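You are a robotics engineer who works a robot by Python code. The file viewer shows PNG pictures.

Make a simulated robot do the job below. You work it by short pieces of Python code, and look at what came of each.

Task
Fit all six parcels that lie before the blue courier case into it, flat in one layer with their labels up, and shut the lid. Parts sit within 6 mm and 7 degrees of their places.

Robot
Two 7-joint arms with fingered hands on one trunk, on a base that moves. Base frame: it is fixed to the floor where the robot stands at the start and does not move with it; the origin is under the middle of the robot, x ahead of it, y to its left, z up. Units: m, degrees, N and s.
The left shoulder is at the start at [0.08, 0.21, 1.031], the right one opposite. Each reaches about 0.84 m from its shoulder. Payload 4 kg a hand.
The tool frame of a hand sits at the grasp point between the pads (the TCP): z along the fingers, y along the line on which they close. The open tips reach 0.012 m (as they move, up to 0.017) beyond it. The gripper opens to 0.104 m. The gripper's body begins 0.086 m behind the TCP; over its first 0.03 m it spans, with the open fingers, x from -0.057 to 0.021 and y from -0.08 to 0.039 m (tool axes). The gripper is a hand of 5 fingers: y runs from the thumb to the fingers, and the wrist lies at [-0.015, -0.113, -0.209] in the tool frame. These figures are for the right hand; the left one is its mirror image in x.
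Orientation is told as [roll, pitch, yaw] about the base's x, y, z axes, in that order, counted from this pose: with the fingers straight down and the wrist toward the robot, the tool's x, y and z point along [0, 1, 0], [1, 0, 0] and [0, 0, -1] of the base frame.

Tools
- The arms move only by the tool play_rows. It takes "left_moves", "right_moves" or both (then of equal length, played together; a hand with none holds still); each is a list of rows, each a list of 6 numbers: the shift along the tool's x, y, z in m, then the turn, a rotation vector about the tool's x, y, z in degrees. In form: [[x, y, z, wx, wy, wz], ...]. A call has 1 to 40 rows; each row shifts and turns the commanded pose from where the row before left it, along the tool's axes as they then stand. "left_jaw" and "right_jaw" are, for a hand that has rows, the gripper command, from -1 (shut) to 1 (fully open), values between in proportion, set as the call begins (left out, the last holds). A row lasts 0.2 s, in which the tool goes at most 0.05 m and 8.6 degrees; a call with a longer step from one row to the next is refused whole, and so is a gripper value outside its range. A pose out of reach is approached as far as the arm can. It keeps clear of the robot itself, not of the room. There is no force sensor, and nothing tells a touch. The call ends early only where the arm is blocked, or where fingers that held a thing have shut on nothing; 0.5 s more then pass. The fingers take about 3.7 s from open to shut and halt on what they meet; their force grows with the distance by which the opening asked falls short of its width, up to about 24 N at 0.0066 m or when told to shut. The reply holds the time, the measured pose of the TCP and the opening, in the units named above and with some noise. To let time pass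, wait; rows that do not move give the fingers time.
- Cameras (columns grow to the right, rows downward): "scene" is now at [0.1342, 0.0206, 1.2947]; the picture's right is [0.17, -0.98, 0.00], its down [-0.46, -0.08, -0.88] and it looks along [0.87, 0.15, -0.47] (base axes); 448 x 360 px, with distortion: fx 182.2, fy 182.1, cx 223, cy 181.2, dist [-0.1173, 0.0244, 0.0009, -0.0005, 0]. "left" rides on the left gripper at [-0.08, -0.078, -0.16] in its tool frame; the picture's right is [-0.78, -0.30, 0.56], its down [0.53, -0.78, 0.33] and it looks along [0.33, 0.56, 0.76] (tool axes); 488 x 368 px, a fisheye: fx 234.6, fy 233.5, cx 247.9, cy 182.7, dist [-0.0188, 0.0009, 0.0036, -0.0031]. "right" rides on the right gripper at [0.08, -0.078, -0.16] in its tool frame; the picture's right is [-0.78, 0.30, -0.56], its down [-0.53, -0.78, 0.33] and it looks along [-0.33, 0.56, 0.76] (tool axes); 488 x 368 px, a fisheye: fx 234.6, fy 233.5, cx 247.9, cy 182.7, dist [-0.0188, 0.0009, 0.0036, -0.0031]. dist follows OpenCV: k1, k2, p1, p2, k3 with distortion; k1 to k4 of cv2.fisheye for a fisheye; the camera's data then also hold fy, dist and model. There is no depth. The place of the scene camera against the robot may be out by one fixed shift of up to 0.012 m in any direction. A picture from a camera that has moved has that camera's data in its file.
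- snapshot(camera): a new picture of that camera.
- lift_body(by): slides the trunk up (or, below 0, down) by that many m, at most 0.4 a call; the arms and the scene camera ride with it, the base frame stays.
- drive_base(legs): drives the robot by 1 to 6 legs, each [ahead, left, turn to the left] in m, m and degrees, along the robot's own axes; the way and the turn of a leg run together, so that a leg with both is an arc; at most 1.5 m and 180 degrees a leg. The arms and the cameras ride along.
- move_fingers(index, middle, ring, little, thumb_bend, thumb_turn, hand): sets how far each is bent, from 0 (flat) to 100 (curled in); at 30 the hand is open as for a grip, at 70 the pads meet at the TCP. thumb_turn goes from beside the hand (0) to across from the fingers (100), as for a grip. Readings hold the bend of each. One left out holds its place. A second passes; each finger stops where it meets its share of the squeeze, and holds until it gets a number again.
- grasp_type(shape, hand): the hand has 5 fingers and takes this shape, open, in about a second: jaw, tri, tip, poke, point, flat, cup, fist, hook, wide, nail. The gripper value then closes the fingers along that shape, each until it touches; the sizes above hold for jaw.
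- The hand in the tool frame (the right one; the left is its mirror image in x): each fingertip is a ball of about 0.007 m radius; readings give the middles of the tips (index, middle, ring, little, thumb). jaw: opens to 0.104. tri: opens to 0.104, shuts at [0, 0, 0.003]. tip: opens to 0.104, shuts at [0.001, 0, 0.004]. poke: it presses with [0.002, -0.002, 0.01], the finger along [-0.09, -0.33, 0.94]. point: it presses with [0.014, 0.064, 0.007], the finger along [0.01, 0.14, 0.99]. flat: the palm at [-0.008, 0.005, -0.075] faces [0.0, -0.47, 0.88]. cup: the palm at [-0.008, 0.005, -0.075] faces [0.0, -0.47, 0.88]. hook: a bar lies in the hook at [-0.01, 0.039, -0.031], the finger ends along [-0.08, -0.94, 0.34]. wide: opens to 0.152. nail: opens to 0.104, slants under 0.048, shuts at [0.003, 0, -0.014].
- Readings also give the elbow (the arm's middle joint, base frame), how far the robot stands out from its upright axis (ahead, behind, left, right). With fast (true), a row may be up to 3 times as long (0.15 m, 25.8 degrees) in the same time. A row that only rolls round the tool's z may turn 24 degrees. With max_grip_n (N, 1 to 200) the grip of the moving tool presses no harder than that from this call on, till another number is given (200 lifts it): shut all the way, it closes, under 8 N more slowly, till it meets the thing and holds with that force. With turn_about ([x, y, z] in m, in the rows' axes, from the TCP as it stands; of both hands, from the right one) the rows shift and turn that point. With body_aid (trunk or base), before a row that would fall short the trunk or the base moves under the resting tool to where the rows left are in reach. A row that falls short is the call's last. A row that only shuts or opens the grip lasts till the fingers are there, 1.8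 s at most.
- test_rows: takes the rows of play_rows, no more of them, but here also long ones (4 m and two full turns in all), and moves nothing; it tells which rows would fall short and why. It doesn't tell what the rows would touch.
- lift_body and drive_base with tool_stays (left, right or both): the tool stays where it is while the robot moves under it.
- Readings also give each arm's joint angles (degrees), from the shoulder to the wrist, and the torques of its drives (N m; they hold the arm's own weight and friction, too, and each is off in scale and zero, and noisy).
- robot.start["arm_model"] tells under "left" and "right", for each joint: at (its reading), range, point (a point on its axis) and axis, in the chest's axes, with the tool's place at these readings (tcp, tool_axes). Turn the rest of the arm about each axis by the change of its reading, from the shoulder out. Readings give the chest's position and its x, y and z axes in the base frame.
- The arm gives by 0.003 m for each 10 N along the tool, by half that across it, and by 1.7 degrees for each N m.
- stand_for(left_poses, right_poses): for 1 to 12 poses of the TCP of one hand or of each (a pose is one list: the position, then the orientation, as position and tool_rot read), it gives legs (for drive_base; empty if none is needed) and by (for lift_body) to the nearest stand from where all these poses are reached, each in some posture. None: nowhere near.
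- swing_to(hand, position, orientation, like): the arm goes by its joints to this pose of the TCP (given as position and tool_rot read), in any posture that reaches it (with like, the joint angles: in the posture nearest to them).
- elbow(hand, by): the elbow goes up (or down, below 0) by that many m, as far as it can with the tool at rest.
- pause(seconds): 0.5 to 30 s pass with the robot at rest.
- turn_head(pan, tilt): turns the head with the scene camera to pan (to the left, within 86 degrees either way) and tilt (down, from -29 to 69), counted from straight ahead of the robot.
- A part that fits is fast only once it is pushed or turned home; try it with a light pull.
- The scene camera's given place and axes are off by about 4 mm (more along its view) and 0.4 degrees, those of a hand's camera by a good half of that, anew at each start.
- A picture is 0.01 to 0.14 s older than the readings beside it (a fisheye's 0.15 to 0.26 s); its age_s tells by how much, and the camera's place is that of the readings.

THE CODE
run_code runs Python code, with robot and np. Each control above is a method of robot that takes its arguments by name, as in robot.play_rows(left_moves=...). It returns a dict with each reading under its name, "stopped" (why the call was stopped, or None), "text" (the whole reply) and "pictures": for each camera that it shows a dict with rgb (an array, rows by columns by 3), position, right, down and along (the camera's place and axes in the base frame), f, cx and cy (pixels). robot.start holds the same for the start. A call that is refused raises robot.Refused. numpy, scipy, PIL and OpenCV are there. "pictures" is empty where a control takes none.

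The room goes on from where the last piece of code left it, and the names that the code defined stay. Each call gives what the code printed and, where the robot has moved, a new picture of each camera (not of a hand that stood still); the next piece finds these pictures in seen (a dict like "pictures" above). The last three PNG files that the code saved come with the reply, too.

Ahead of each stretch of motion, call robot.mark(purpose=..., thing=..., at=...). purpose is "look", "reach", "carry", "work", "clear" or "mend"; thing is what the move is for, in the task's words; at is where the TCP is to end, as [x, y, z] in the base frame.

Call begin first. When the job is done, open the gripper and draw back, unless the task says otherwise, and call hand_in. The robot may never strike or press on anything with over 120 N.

Request:
begin()

```text
The code runs in /workdir/runs/start0.
clock: 0.0
left_position: [0.3845, 0.4463, 1.115]
left_tool_rot: [-0.1, 0.0, 0.0]
left_grip_width: 0.1034
left_shape: jaw
left_bend: [30.0, 30.0, 30.0, 30.0, 30.0, 97.0]
left_fingertips: [[-0.0063, 0.0581, 0.0023], [0.0107, 0.0587, 0.0044], [0.0278, 0.0603, 0.0001], [0.0425, 0.0567, -0.0187], [-0.0002, -0.0589, 0.0016]]
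left_joint angles: [78.2, 99.2, -28.3, 81.3, 86.2, -115.3, 5.4]
left_joint torques: [-0.98, 12.66, 3.76, -1.25, -0.07, 0.9, -0.09]
left_elbow: [0.1329, 0.5031, 1.0617]
right_position: [0.4937, -0.0126, 1.0421]
right_tool_rot: [-0.1, 0.1, 0.0]
right_grip_width: 0.1039
right_shape: jaw
right_bend: [30.0, 30.0, 30.0, 30.0, 30.0, 97.0]
right_fingertips: [[0.0062, 0.0586, 0.0029], [-0.0106, 0.0586, 0.0039], [-0.0279, 0.06, 0.0001], [-0.0433, 0.057, -0.0188], [0.0004, -0.0584, 0.0022]]
right_joint angles: [-52.7, 84.6, 27.0, 86.0, -58.6, -115.4, -9.7]
right_joint torques: [0.04, 18.9, -3.78, 1.91, 0.3, 1.07, -0.13]
right_elbow: [0.2533, 0.0308, 0.9835]
trunk travel left (down, up): [-0.406, 0.434]
robot x, y, heading: [-0.0036, 0.0009, -0.0]
stands out: [0.569, 0.27, 0.56, 0.298]
chest position: [0.0024, 0.0026, 1.0304]
chest axes: [[1.0, 0.0, -0.0021], [0.0, 1.0, -0.002], [0.0021, 0.002, 1.0]]
head pan, tilt: [10.1, 27.8]
at 0 s; pictures: scene, right, left
```

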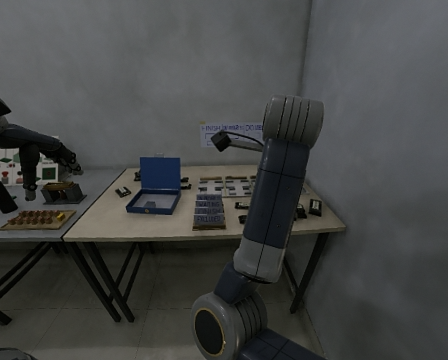

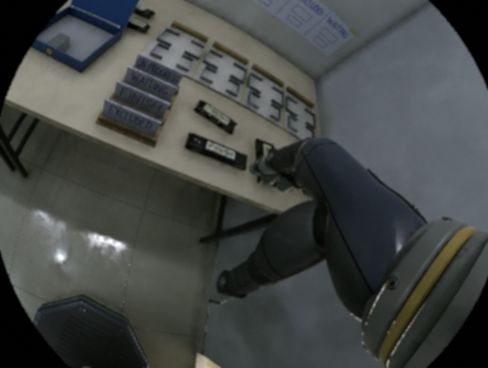

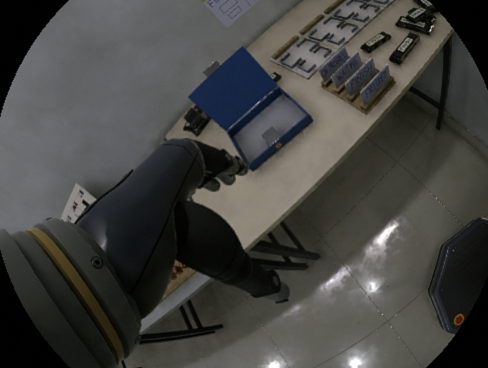

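```python
from PIL import Image
import cv2
print(robot.start.keys())
for k,p in robot.start['pictures'].items():
    print(k,{a:b for a,b in p.items() if a!='rgb'})
    Image.fromarray(p['rgb']).resize((p['rgb'].shape[1]*3,p['rgb'].shape[0]*3),Image.BICUBIC).save(f'{k}0.png')
print(robot.start['arm_model'])
```

```text
dict_keys(['stopped', 'text', 'clock', 'left_position', 'left_tool_rot', 'left_grip_width', 'left_shape', 'left_bend', 'left_fingertips', 'left_joint angles', 'left_joint torques', 'left_elbow', 'right_position', 'right_tool_rot', 'right_grip_width', 'right_shape', 'right_bend', 'right_fingertips', 'right_joint angles', 'right_joint torques', 'right_elbow', 'trunk travel left (down, up)', 'robot x, y, heading', 'stands out', 'chest position', 'chest axes', 'head pan, tilt', 'pictures', 'arm_model'])
scene {'position': array([0.1342, 0.0206, 1.2947]), 'right': array([ 0.175 , -0.9846,  0.0016]), 'down': array([-0.4612, -0.0834, -0.8834]), 'along': array([ 0.8699,  0.1539, -0.4686]), 'f': 182.2, 'cx': 223.0, 'cy': 181.2, 'fy': 182.1, 'dist': array([-0.1173,  0.0244,  0.0009, -0.0005,  0.    ]), 'model': 'radial', 'age_s': 0.038}
right {'position': array([0.4157, 0.0673, 1.202 ]), 'right': array([ 0.2976, -0.7752,  0.5572]), 'down': array([-0.7772, -0.5357, -0.3302]), 'along': array([ 0.5544, -0.3348, -0.7619]), 'f': 234.6, 'cx': 247.9, 'cy': 182.7, 'fy': 233.5, 'dist': array([-0.0188,  0.0009,  0.0036, -0.0031]), 'model': 'fisheye', 'age_s': 0.236}
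left {'position': array([0.3055, 0.3666, 1.275 ]), 'right': array([-0.2973, -0.7775, -0.5541]), 'down': array([-0.7775,  0.5341, -0.3322]), 'along': array([ 0.5542,  0.332 , -0.7633]), 'f': 234.6, 'cx': 247.9, 'cy': 182.7, 'fy': 233.5, 'dist': array([-0.0188,  0.0009,  0.0036, -0.0031]), 'model': 'fisheye', 'age_s': 0.201}
{'left': {'at': [78.17, 99.19, -28.33, 81.29, 86.2, -115.31, 5.45], 'range': [[-107.0, 107.0], [-66.0, 124.0], [-147.0, 147.0], [2.0, 147.0], [-164.0, 164.0], [-115.0, 115.0], [-172.0, 172.0]], 'point': [[0.0776, 0.2078, 0.0707], [0.0778, 0.208, 0.0007], [0.096, 0.2949, 0.0153], [0.1297, 0.5025, 0.0319], [0.1711, 0.4743, 0.1162], [0.2648, 0.4564, 0.2965], [0.3071, 0.4565, 0.2407]], 'axis': [[-0.0021, -0.002, 1.0], [0.9788, -0.2049, 0.0017], [-0.202, -0.9659, -0.162], [0.8781, -0.1053, -0.4668], [-0.4593, 0.0876, -0.8839], [-0.0755, -0.9954, -0.0595], [-0.6037, -0.0018, 0.7972]], 'slides': [False, False, False, False, False, False, False], 'tcp': [0.3788, 0.4418, 0.0875], 'tool_axes': [[-0.0002, 1.0, 0.0021], [1.0, 0.0002, 0.0024], [0.0024, 0.0021, -1.0]]}, 'right': {'at': [-52.66, 84.62, 26.97, 85.95, -58.61, -115.35, -9.67], 'range': [[-107.0, 107.0], [-66.0, 124.0], [-147.0, 147.0], [2.0, 147.0], [-164.0, 164.0], [-115.0, 115.0], [-172.0, 172.0]], 'point': [[0.0776, -0.2122, 0.0699], [0.0778, -0.212, -0.0001], [0.1321, -0.1408, -0.0083], [0.2508, 0.0297, -0.0452], [0.2826, -0.0012, 0.0423], [0.3746, -0.0325, 0.2216], [0.4169, -0.0324, 0.1659]], 'axis': [[0.0021, 0.002, -1.0], [0.7951, -0.6065, 0.0005], [0.604, 0.7918, -0.091], [0.6838, -0.5735, -0.4511], [0.451, -0.1539, 0.8792], [-0.1334, -0.9856, -0.1041], [0.6045, 0.0023, -0.7966]], 'slides': [False, False, False, False, False, False, False], 'tcp': [0.4888, -0.017, 0.0128], 'tool_axes': [[-0.0004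, 1.0, 0.0026], [1.0, 0.0003, 0.0033], [0.0033, 0.0026, -1.0]]}}
at 0 s; pictures: scene0.png, right0.png, left0.png
```

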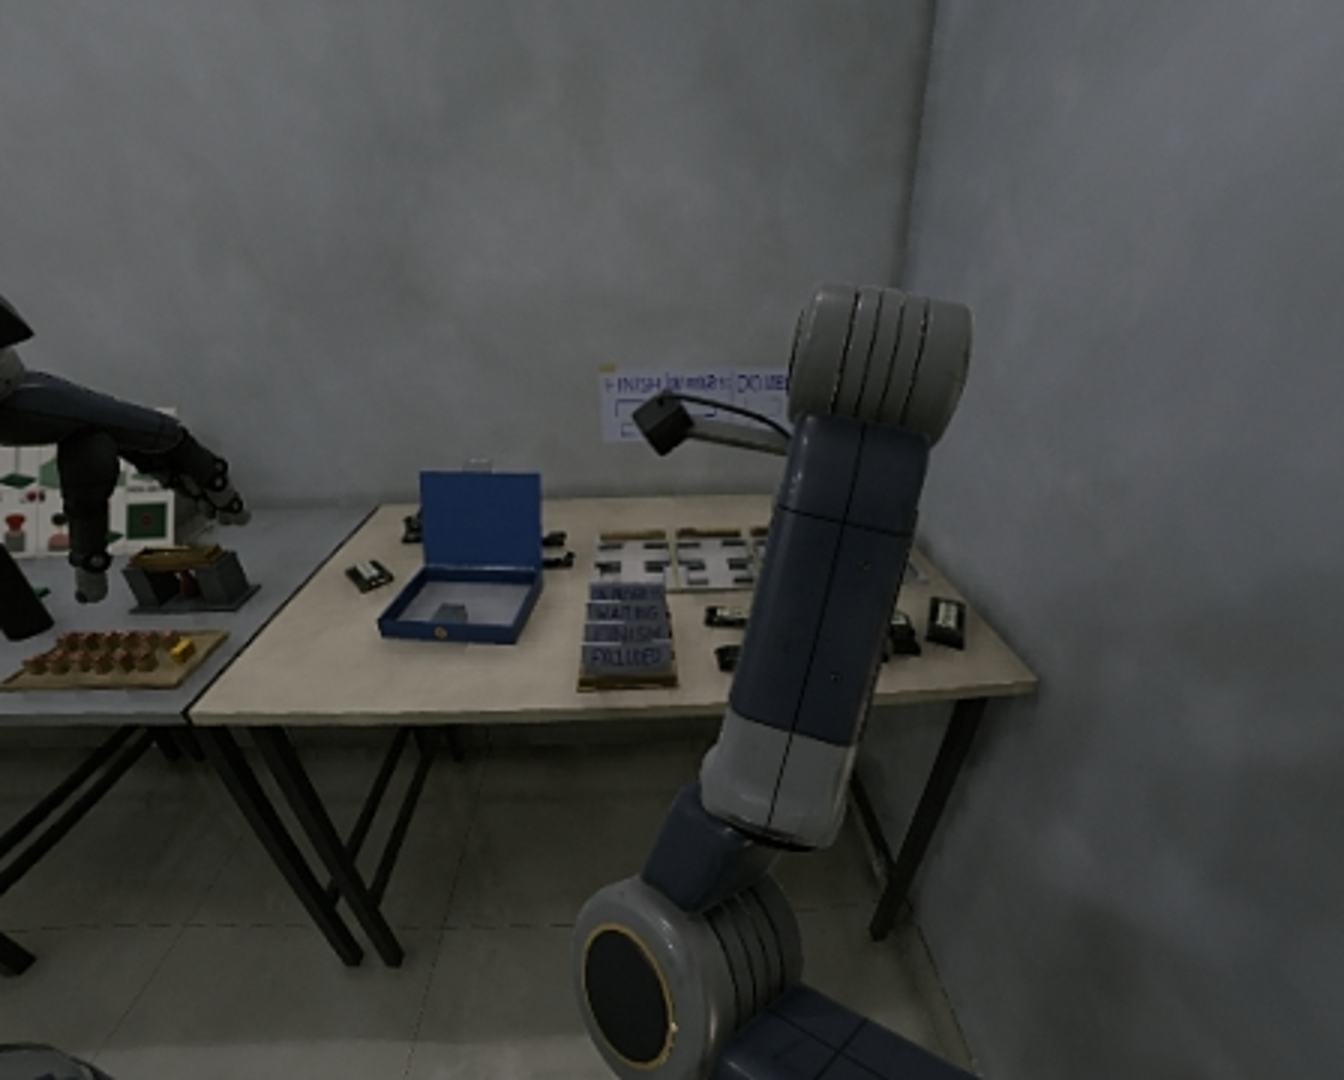

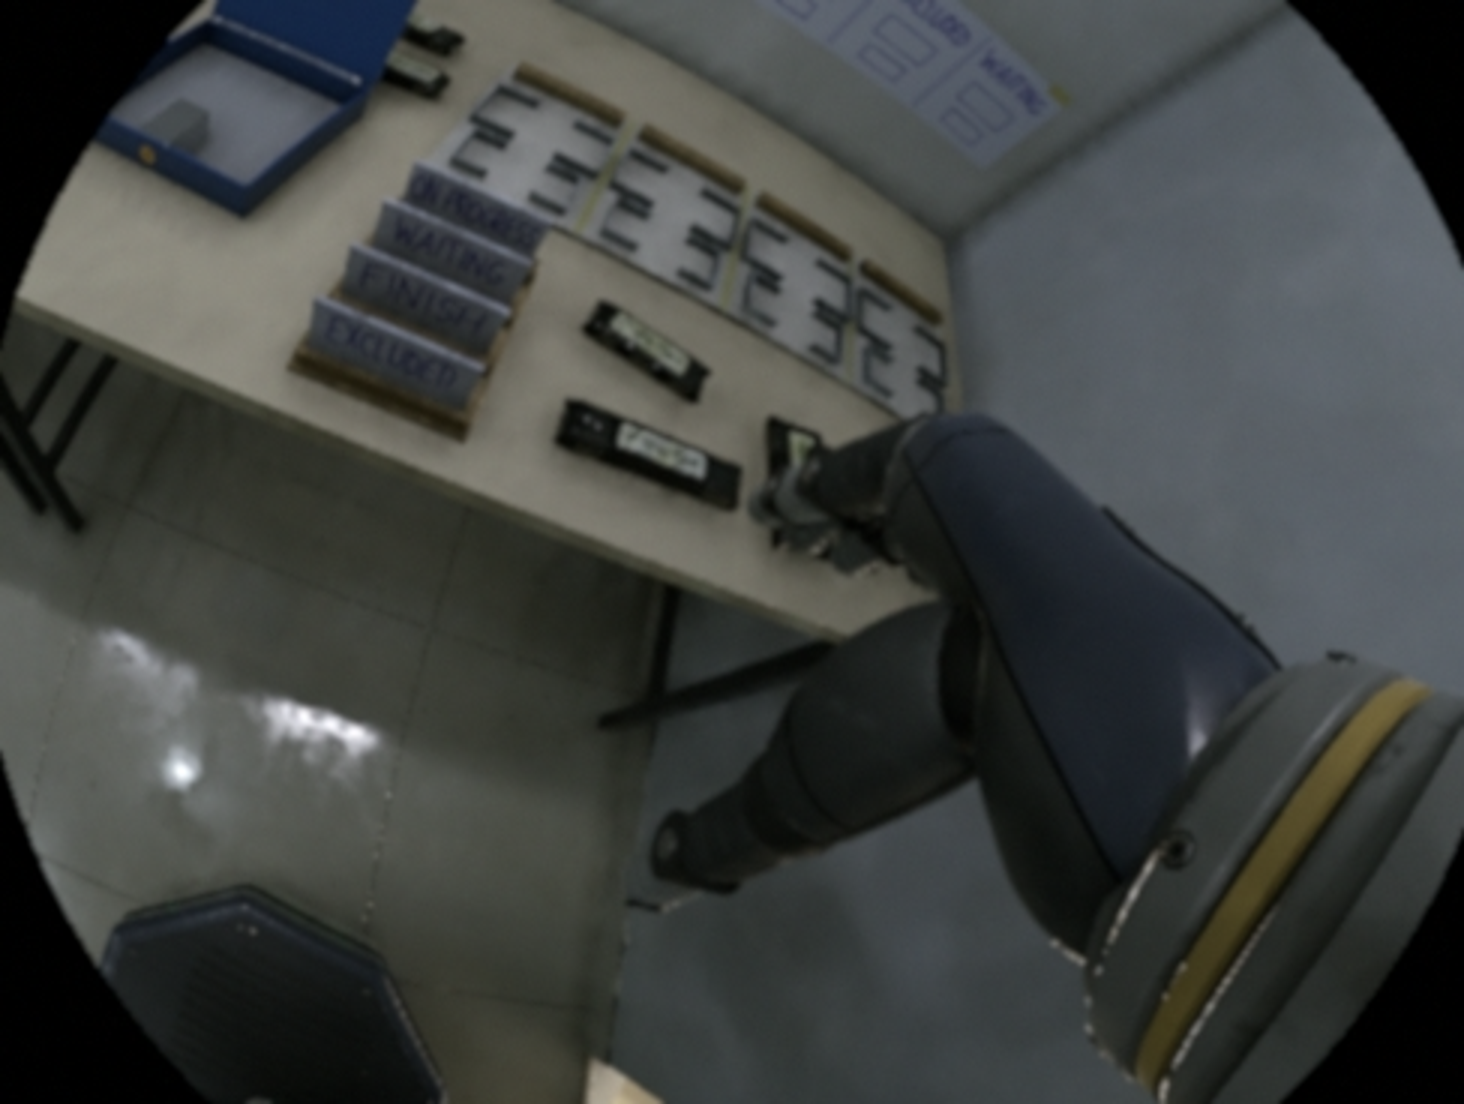

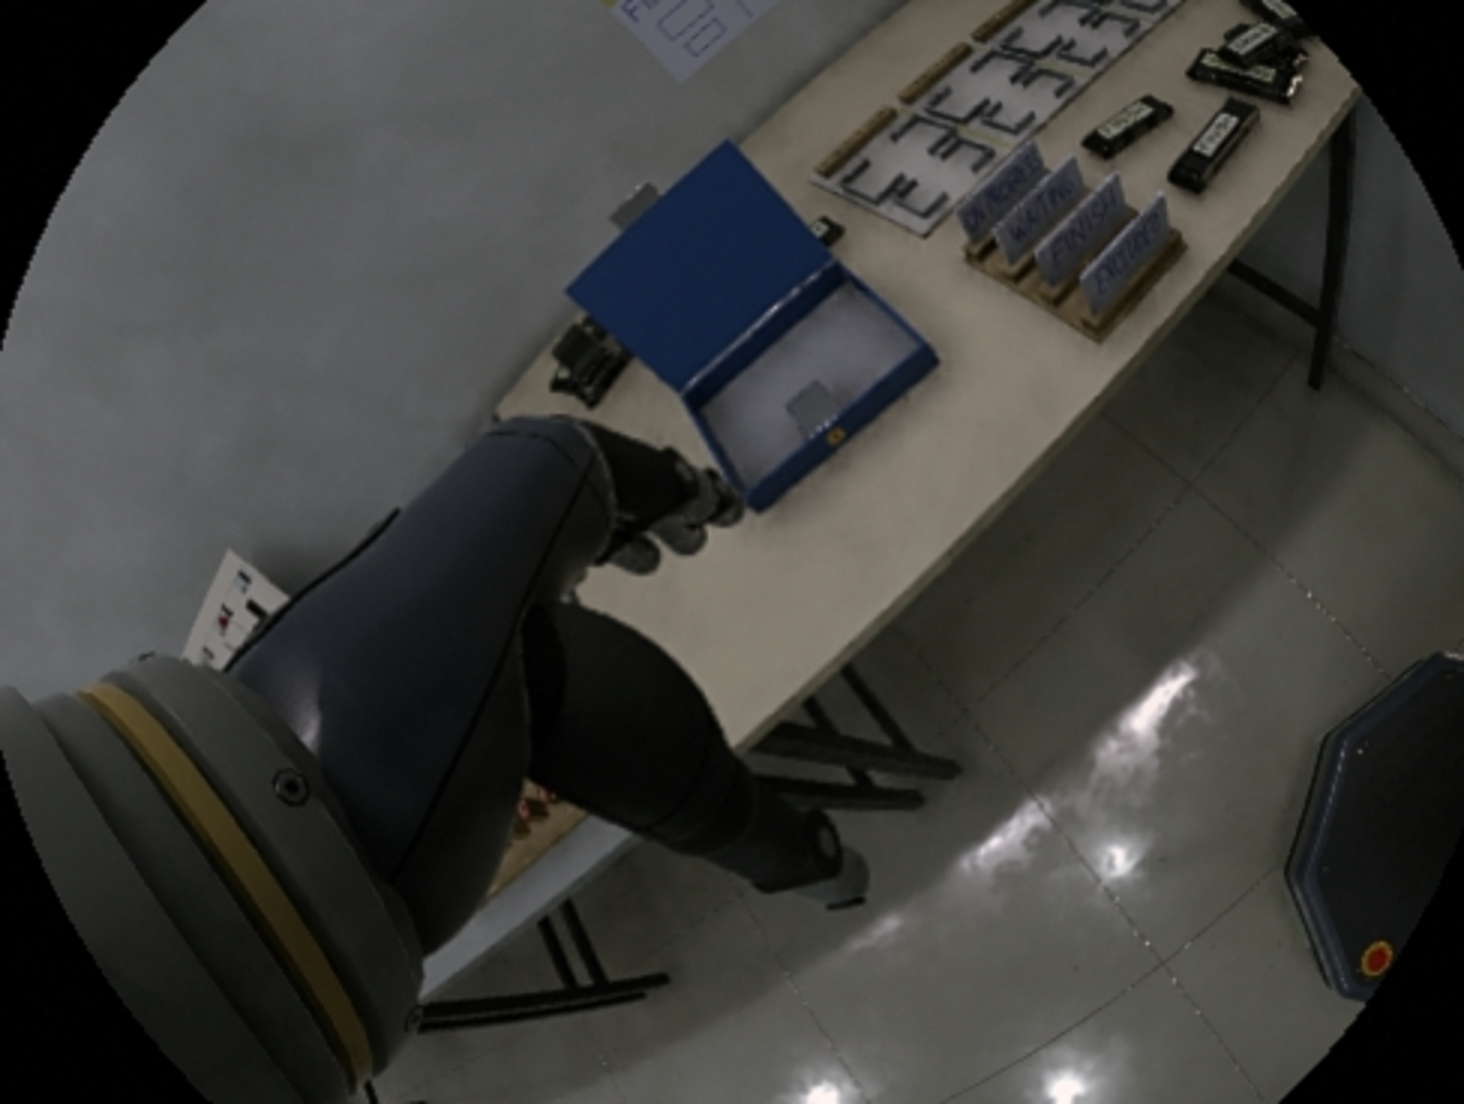

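```python
from scipy.spatial.transform import Rotation as Rot
def Kof(p): return np.array([[p['f'],0,p['cx']],[0,p.get('fy',p['f']),p['cy']],[0,0,1.]])
def Rof(p):
    R=np.array([p['right'],p['down'],p['along']],float).T
    u,s,vt=np.linalg.svd(R); return u@vt
def rays(p,uv):
    uv=np.array(uv,float).reshape(-1,1,2)
    if p['model']=='fisheye': n=cv2.fisheye.undistortPoints(uv,Kof(p),np.array(p['dist'],float))
    else: n=cv2.undistortPointsIter(uv,Kof(p),np.array(p['dist'],float),None,None,(3,100,1e-9))
    n=n.reshape(-1,2); d=np.c_[n,np.ones(len(n))]@Rof(p).T
    return d/np.linalg.norm(d,axis=1)[:,None]
def onz(p,uv,z):
    d=rays(p,uv); o=np.array(p['position']); return o+d*((z-o[2])/d[:,2])[:,None]
def proj(p,P):
    P=np.array(P,float).reshape(-1,3); c=(P-np.array(p['position']))@Rof(p)
    k=p['dist']
    if p['model']=='fisheye':
        r=np.hypot(c[:,0],c[:,1])+1e-12; th=np.arctan2(r,c[:,2])
        td=th*(1+k[0]*th**2+k[1]*th**4+k[2]*th**6+k[3]*th**8)
        x=c[:,0]/r*td; y=c[:,1]/r*td
        x=np.where(th>1.5,1e3,x)
    else:
        x0=c[:,0]/c[:,2]; y0=c[:,1]/c[:,2]; r2=x0**2+y0**2
        g=1+k[0]*r2+k[1]*r2**2+k[4]*r2**3
        x=x0*g+2*k[2]*x0*y0+k[3]*(r2+2*x0**2); y=y0*g+k[2]*(r2+2*y0**2)+2*k[3]*x0*y0
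        x=np.where(c[:,2]<=0,1e3,x)
    return np.c_[x*p['f']+p['cx'],y*p.get('fy',p['f'])+p['cy']]
def tri(obs):
    A=np.zeros((3,3));b=np.zeros(3)
    for p,uv in obs:
        d=rays(p,uv)[0];M=np.eye(3)-np.outer(d,d);A+=M;b+=M@np.array(p['position'])
    X=np.linalg.solve(A,b)
    return X,[np.round(proj(p,X)[0]-np.array(uv),1) for p,uv in obs]
def crop(p,box,s,name,gain=1.0,gamma=1.0):
    x0,y0,x1,y1=box
    a=p['rgb'][y0:y1,x0:x1].astype(np.float32)/255
    a=np.clip(a*gain,0,1)**gamma
    a=cv2.resize(a,None,fx=s,fy=s,interpolation=cv2.INTER_CUBIC)
    a=(np.clip(a,0,1)*255).astype(np.uint8).copy()
    st=10 if s>=5 else 20
    for x in range((x0//st+1)*st,x1,st):
        X=int((x-x0+.5)*s);cv2.line(a,(X,0),(X,6),(255,255,0),1);cv2.putText(a,str(x),(X-12,18),0,.38,(255,255,0),1)
    for y in range((y0//st+1)*st,y1,st):
        Y=int((y-y0+.5)*s);cv2.line(a,(0,Y),(6,Y),(255,255,0),1);cv2.putText(a,str(y),(8,Y+4),0,.38,(255,255,0),1)
    if name: Image.fromarray(a).save(name)
    return a
def snap(cam,n=6):
    ps=[robot.snapshot(camera=cam)['pictures'][cam] for i in range(n)]
    p=dict(ps[-1]); p['rgb']=np.mean([q['rgb'].astype(np.float32) for q in ps],0)
    for k in ['position','right','down','along']: p[k]=np.mean([q[k] for q in ps],0)
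    return p
S0=snap('scene');L0=snap('left');R0=snap('right')
crop(S0,(100,140,220,230),11,'a.png',1.5,.8)
crop(L0,(160,30,330,190),7,'b.png',1.5,.8)
crop(R0,(20,0,180,90),8,'c.png',1.5,.8)
print(tri([(S0,(515/3,643/3)),(L0,(938/3,367/3)),(R0,(243/3,214/3))]))
print(tri([(S0,(383/3,638/3)),(L0,(757/3,512/3))]))
print(tri([(S0,(420/3,472/3)),(L0,(567/3,291/3))]))
print(tri([(S0,(540/3,473/3)),(L0,(728/3,140/3))]))
```

```text
(array([0.69023482, 0.34277586, 0.81179197]), [array([-0.9,  0.8]), array([-0.8, -2.2]), array([0.1, 1. ])])
(array([0.6741905 , 0.54680063, 0.80361203]), [array([-0.3,  0.3]), array([-0.1, -0.6])])
(array([0.87115043, 0.56445432, 0.98821836]), [array([-0.2,  0.5]), array([-0.5, -0.8])])
(array([0.89745598, 0.36448662, 0.987831  ]), [array([-0.1,  0.6]), array([-0.5, -0.8])])
at 0 s; pictures: a.png, b.png, c.png
```

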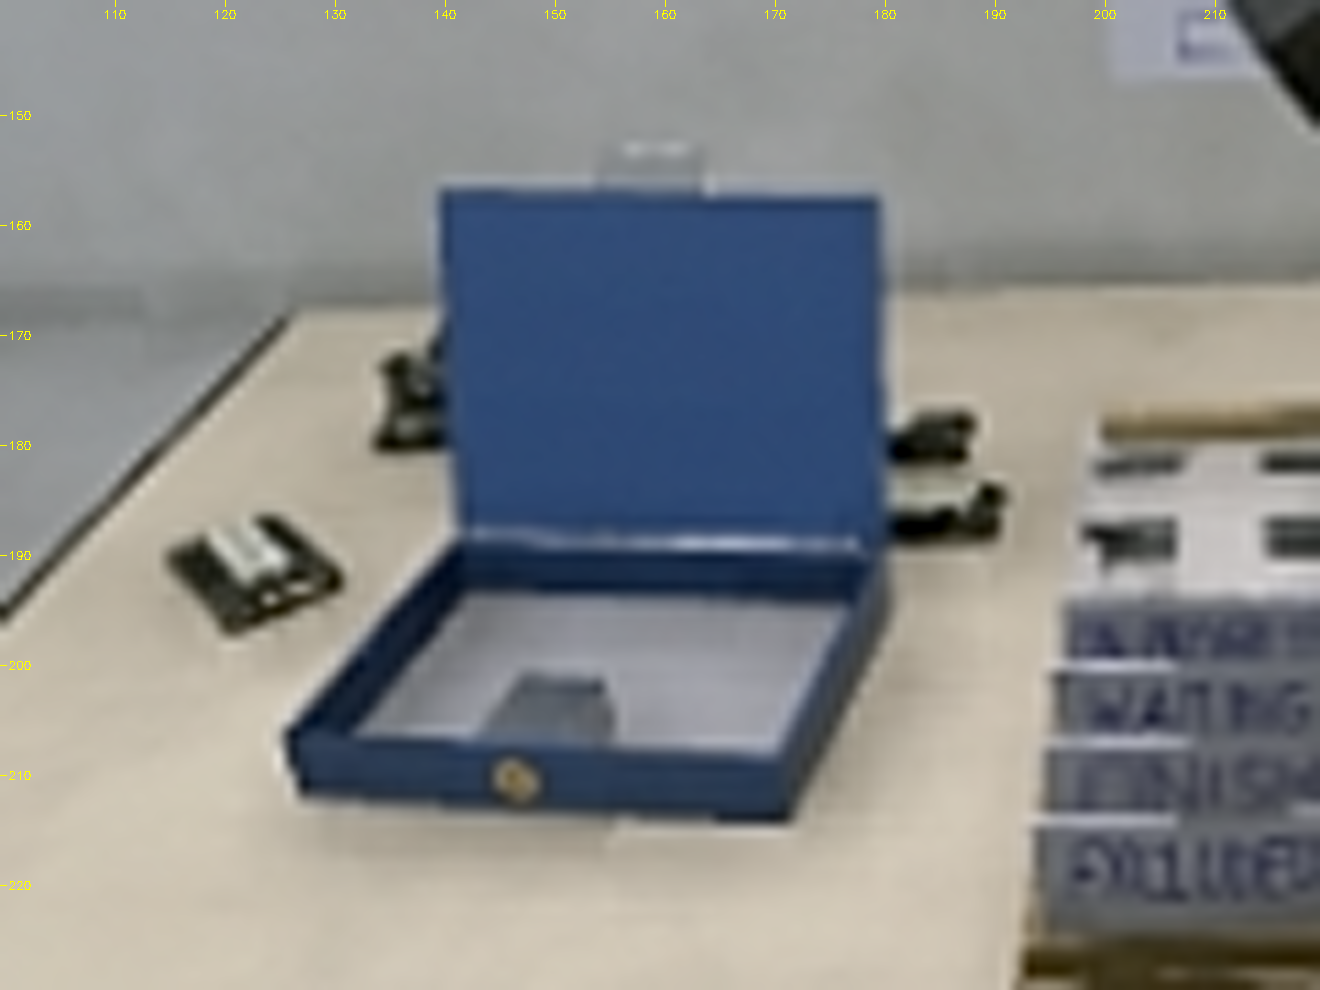

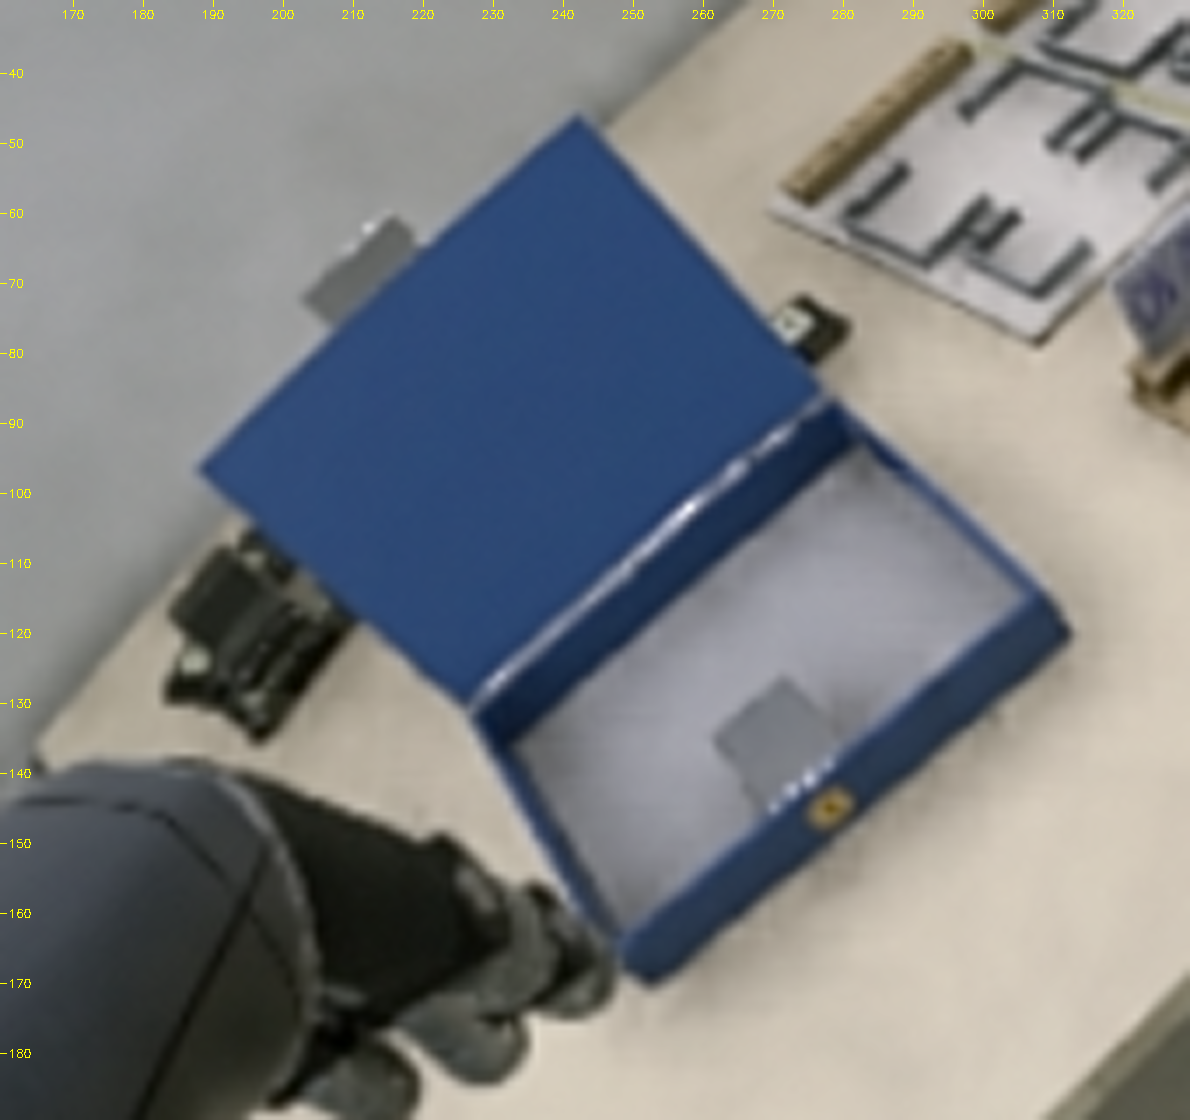

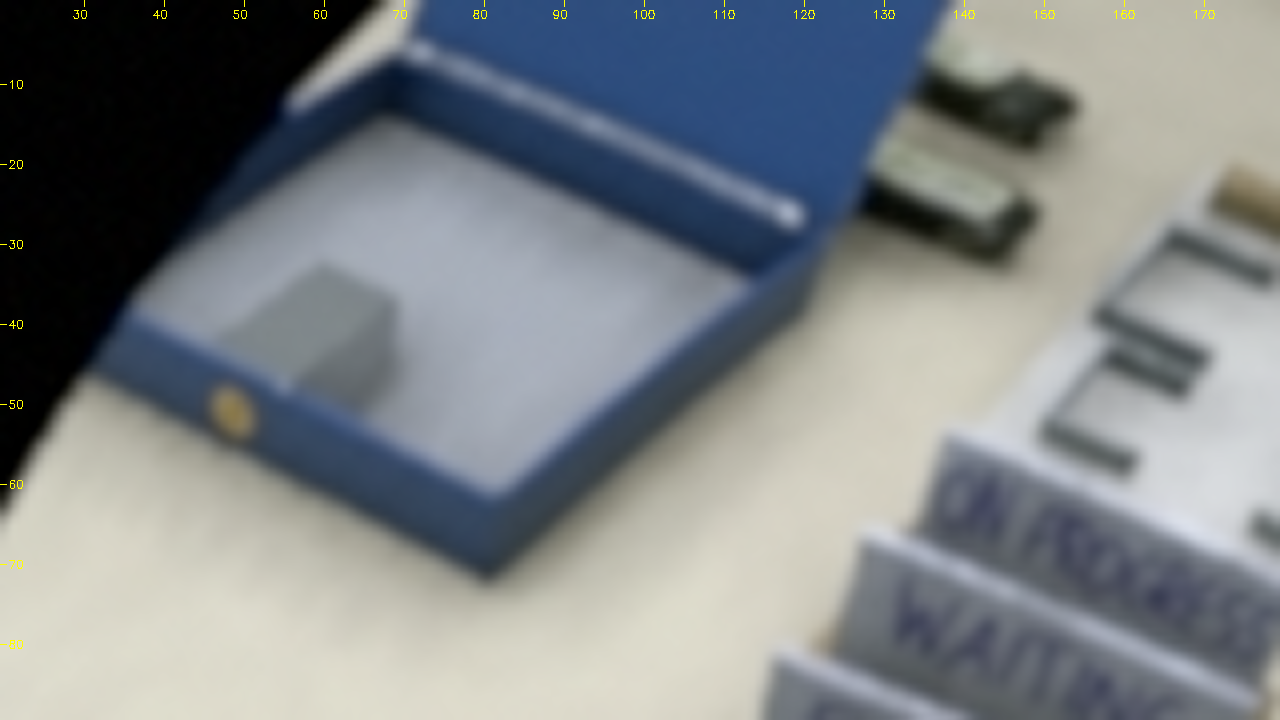

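```python
robot.mark(purpose="look",thing="six parcels before the blue courier case",at=[0.3845,0.4463,1.115])
r=robot.turn_head(pan=75,tilt=25)
S1=snap('scene')
crop(S1,(0,0,448,360),3,'a.png',1.4,.8)
```

```text
at 2 s; pictures: scene, a.png
```

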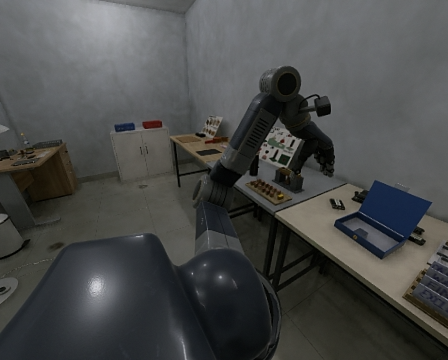

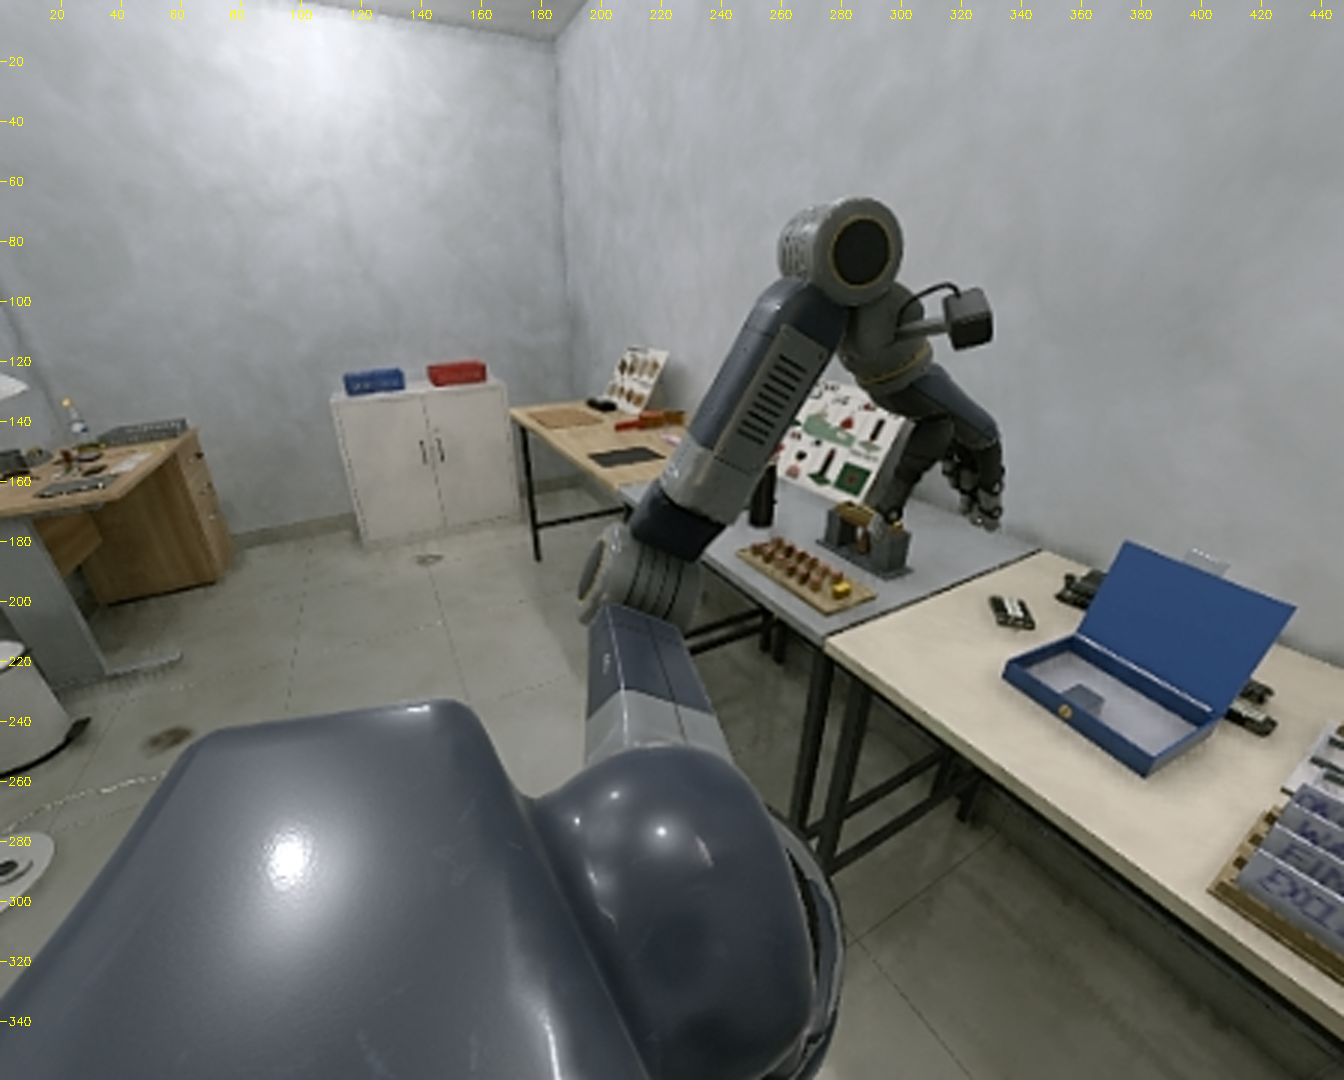

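```python
r=robot.turn_head(pan=-86,tilt=25)
S2=snap('scene')
crop(S2,(0,0,448,360),3,'a.png',1.4,.8)
crop(S1,(0,90,240,200),6,'b.png',1.4,.8)
```

```text
at 5 s; pictures: scene, a.png, b.png
```

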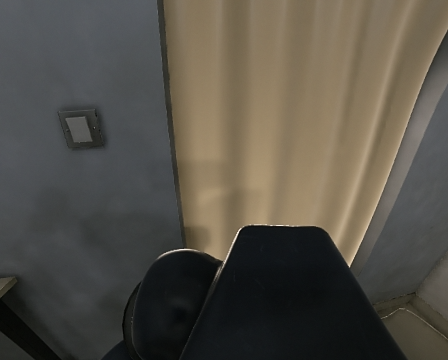

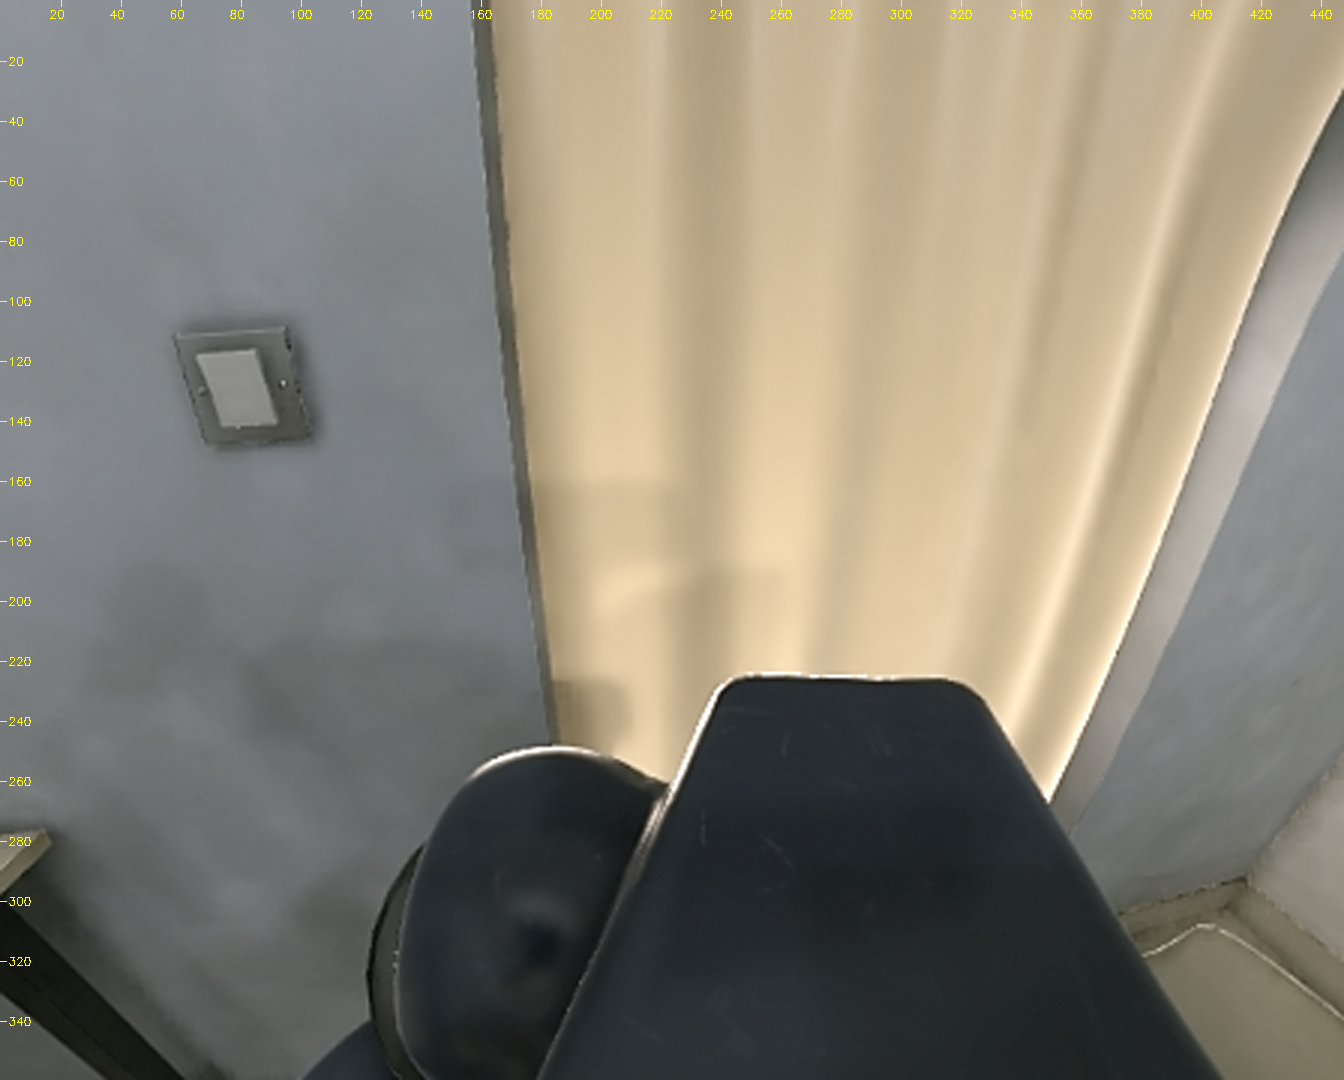

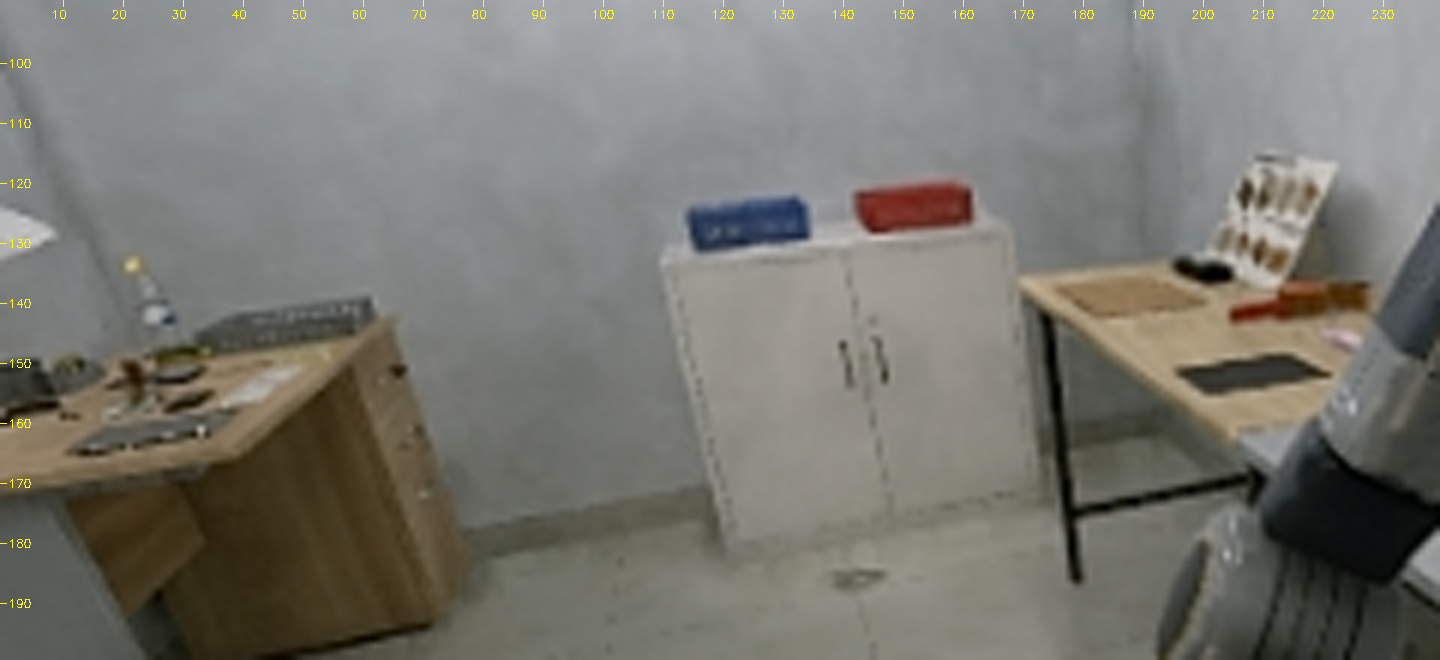

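```python
def ortho(p,z,xr,yr,res,name=None,gain=1.5,gamma=.8,grid=0.05,T=None):
    # image up=+x, left=+y ; T optional (ox,oy,yaw deg) local frame
    xs=np.arange(xr[1],xr[0],-res);ys=np.arange(yr[1],yr[0],-res)
    Y,X=np.meshgrid(ys,xs)
    if T is not None:
        c,s=np.cos(np.radians(T[2])),np.sin(np.radians(T[2]))
        X,Y=T[0]+c*X-s*Y,T[1]+s*X+c*Y
    uv=proj(p,np.c_[X.ravel(),Y.ravel(),np.full(X.size,z)]).astype(np.float32).reshape(len(xs),len(ys),2)
    a=cv2.remap(p['rgb'].astype(np.float32),uv[...,0],uv[...,1],cv2.INTER_CUBIC)/255
    a=(np.clip(a*gain,0,1)**gamma*255).astype(np.uint8).copy()
    if grid:
        gx=np.arange(np.ceil(xr[0]/grid),xr[1]/grid)*grid; gy=np.arange(np.ceil(yr[0]/grid),yr[1]/grid)*grid
        for x in gx: cv2.putText(a,f'{x:.2f}',(2,int((xr[1]-x)/res)+4),0,.4,(255,255,0),1)
        for y in gy: cv2.putText(a,f'{y:.2f}',(int((yr[1]-y)/res)-14,12),0,.4,(255,255,0),1)
        for x in gx:
            for y in gy: cv2.drawMarker(a,(int(round((yr[1]-y)/res)),int(round((xr[1]-x)/res))),(255,60,60),0,5,1)
    if name: Image.fromarray(a).save(name)
    return a
ortho(S0,.805,(.45,1.3),(-.6,.95),.0011,'a.png')
ortho(L0,.805,(.45,1.3),(-.6,.95),.0011,'b.png')
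ortho(R0,.805,(.45,1.3),(-.6,.95),.0011,'c.png')
```

```text
at 5 s; pictures: a.png, b.png, c.png
```

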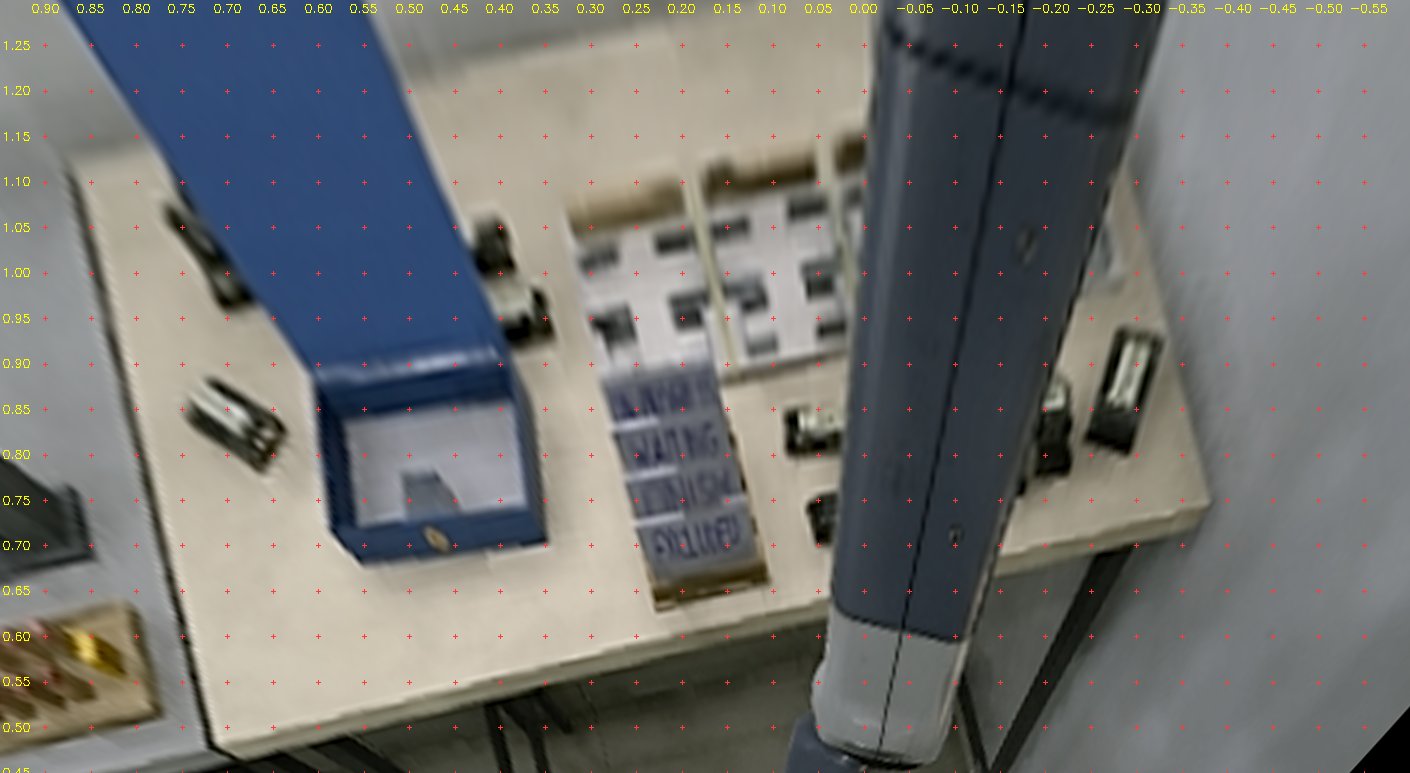

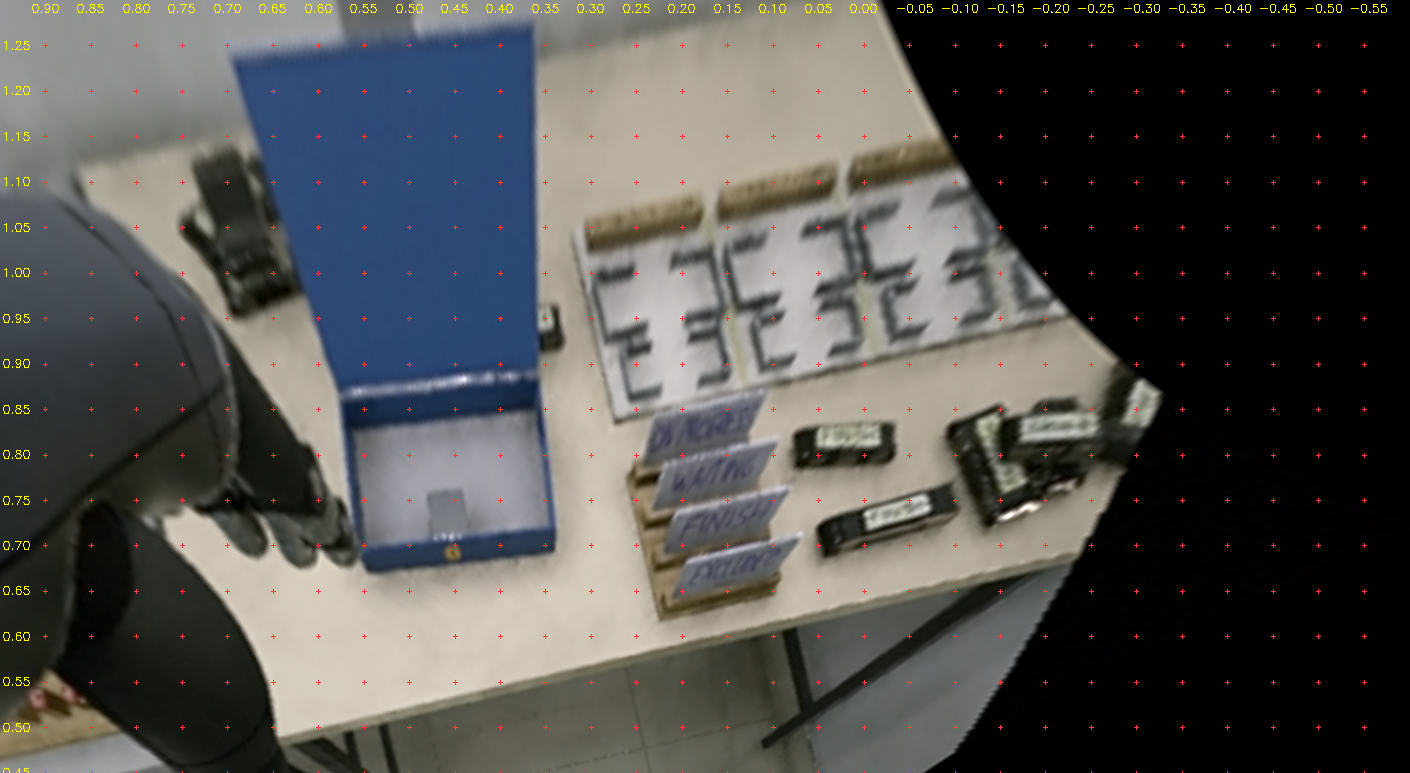

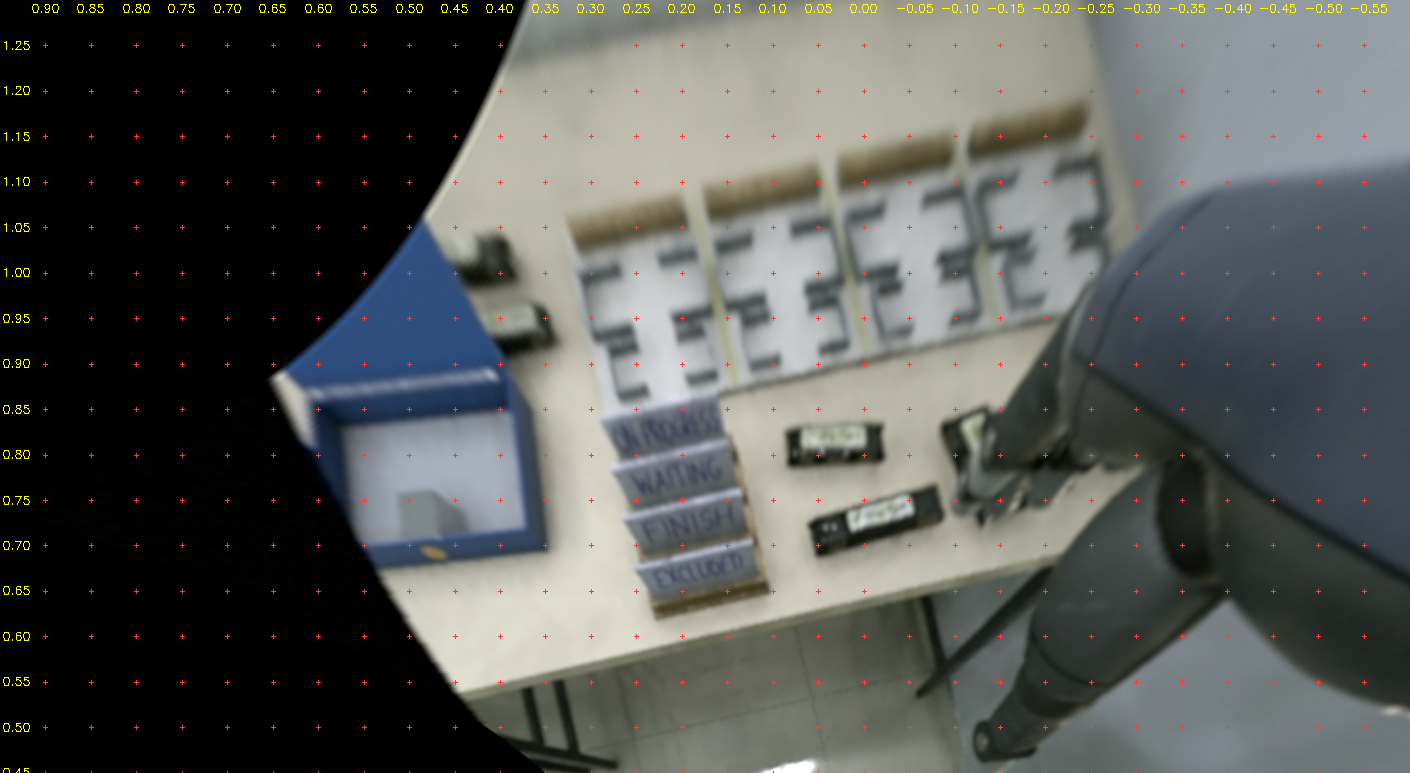

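```python
crop(S1,(315,170,448,270),10,'a.png',1.5,.7)
crop(L0,(350,0,460,80),12,'b.png',1.8,.7)
crop(R0,(175,90,295,200),10,'c.png',1.5,.7)
```

```text
at 5 s; pictures: a.png, b.png, c.png
```

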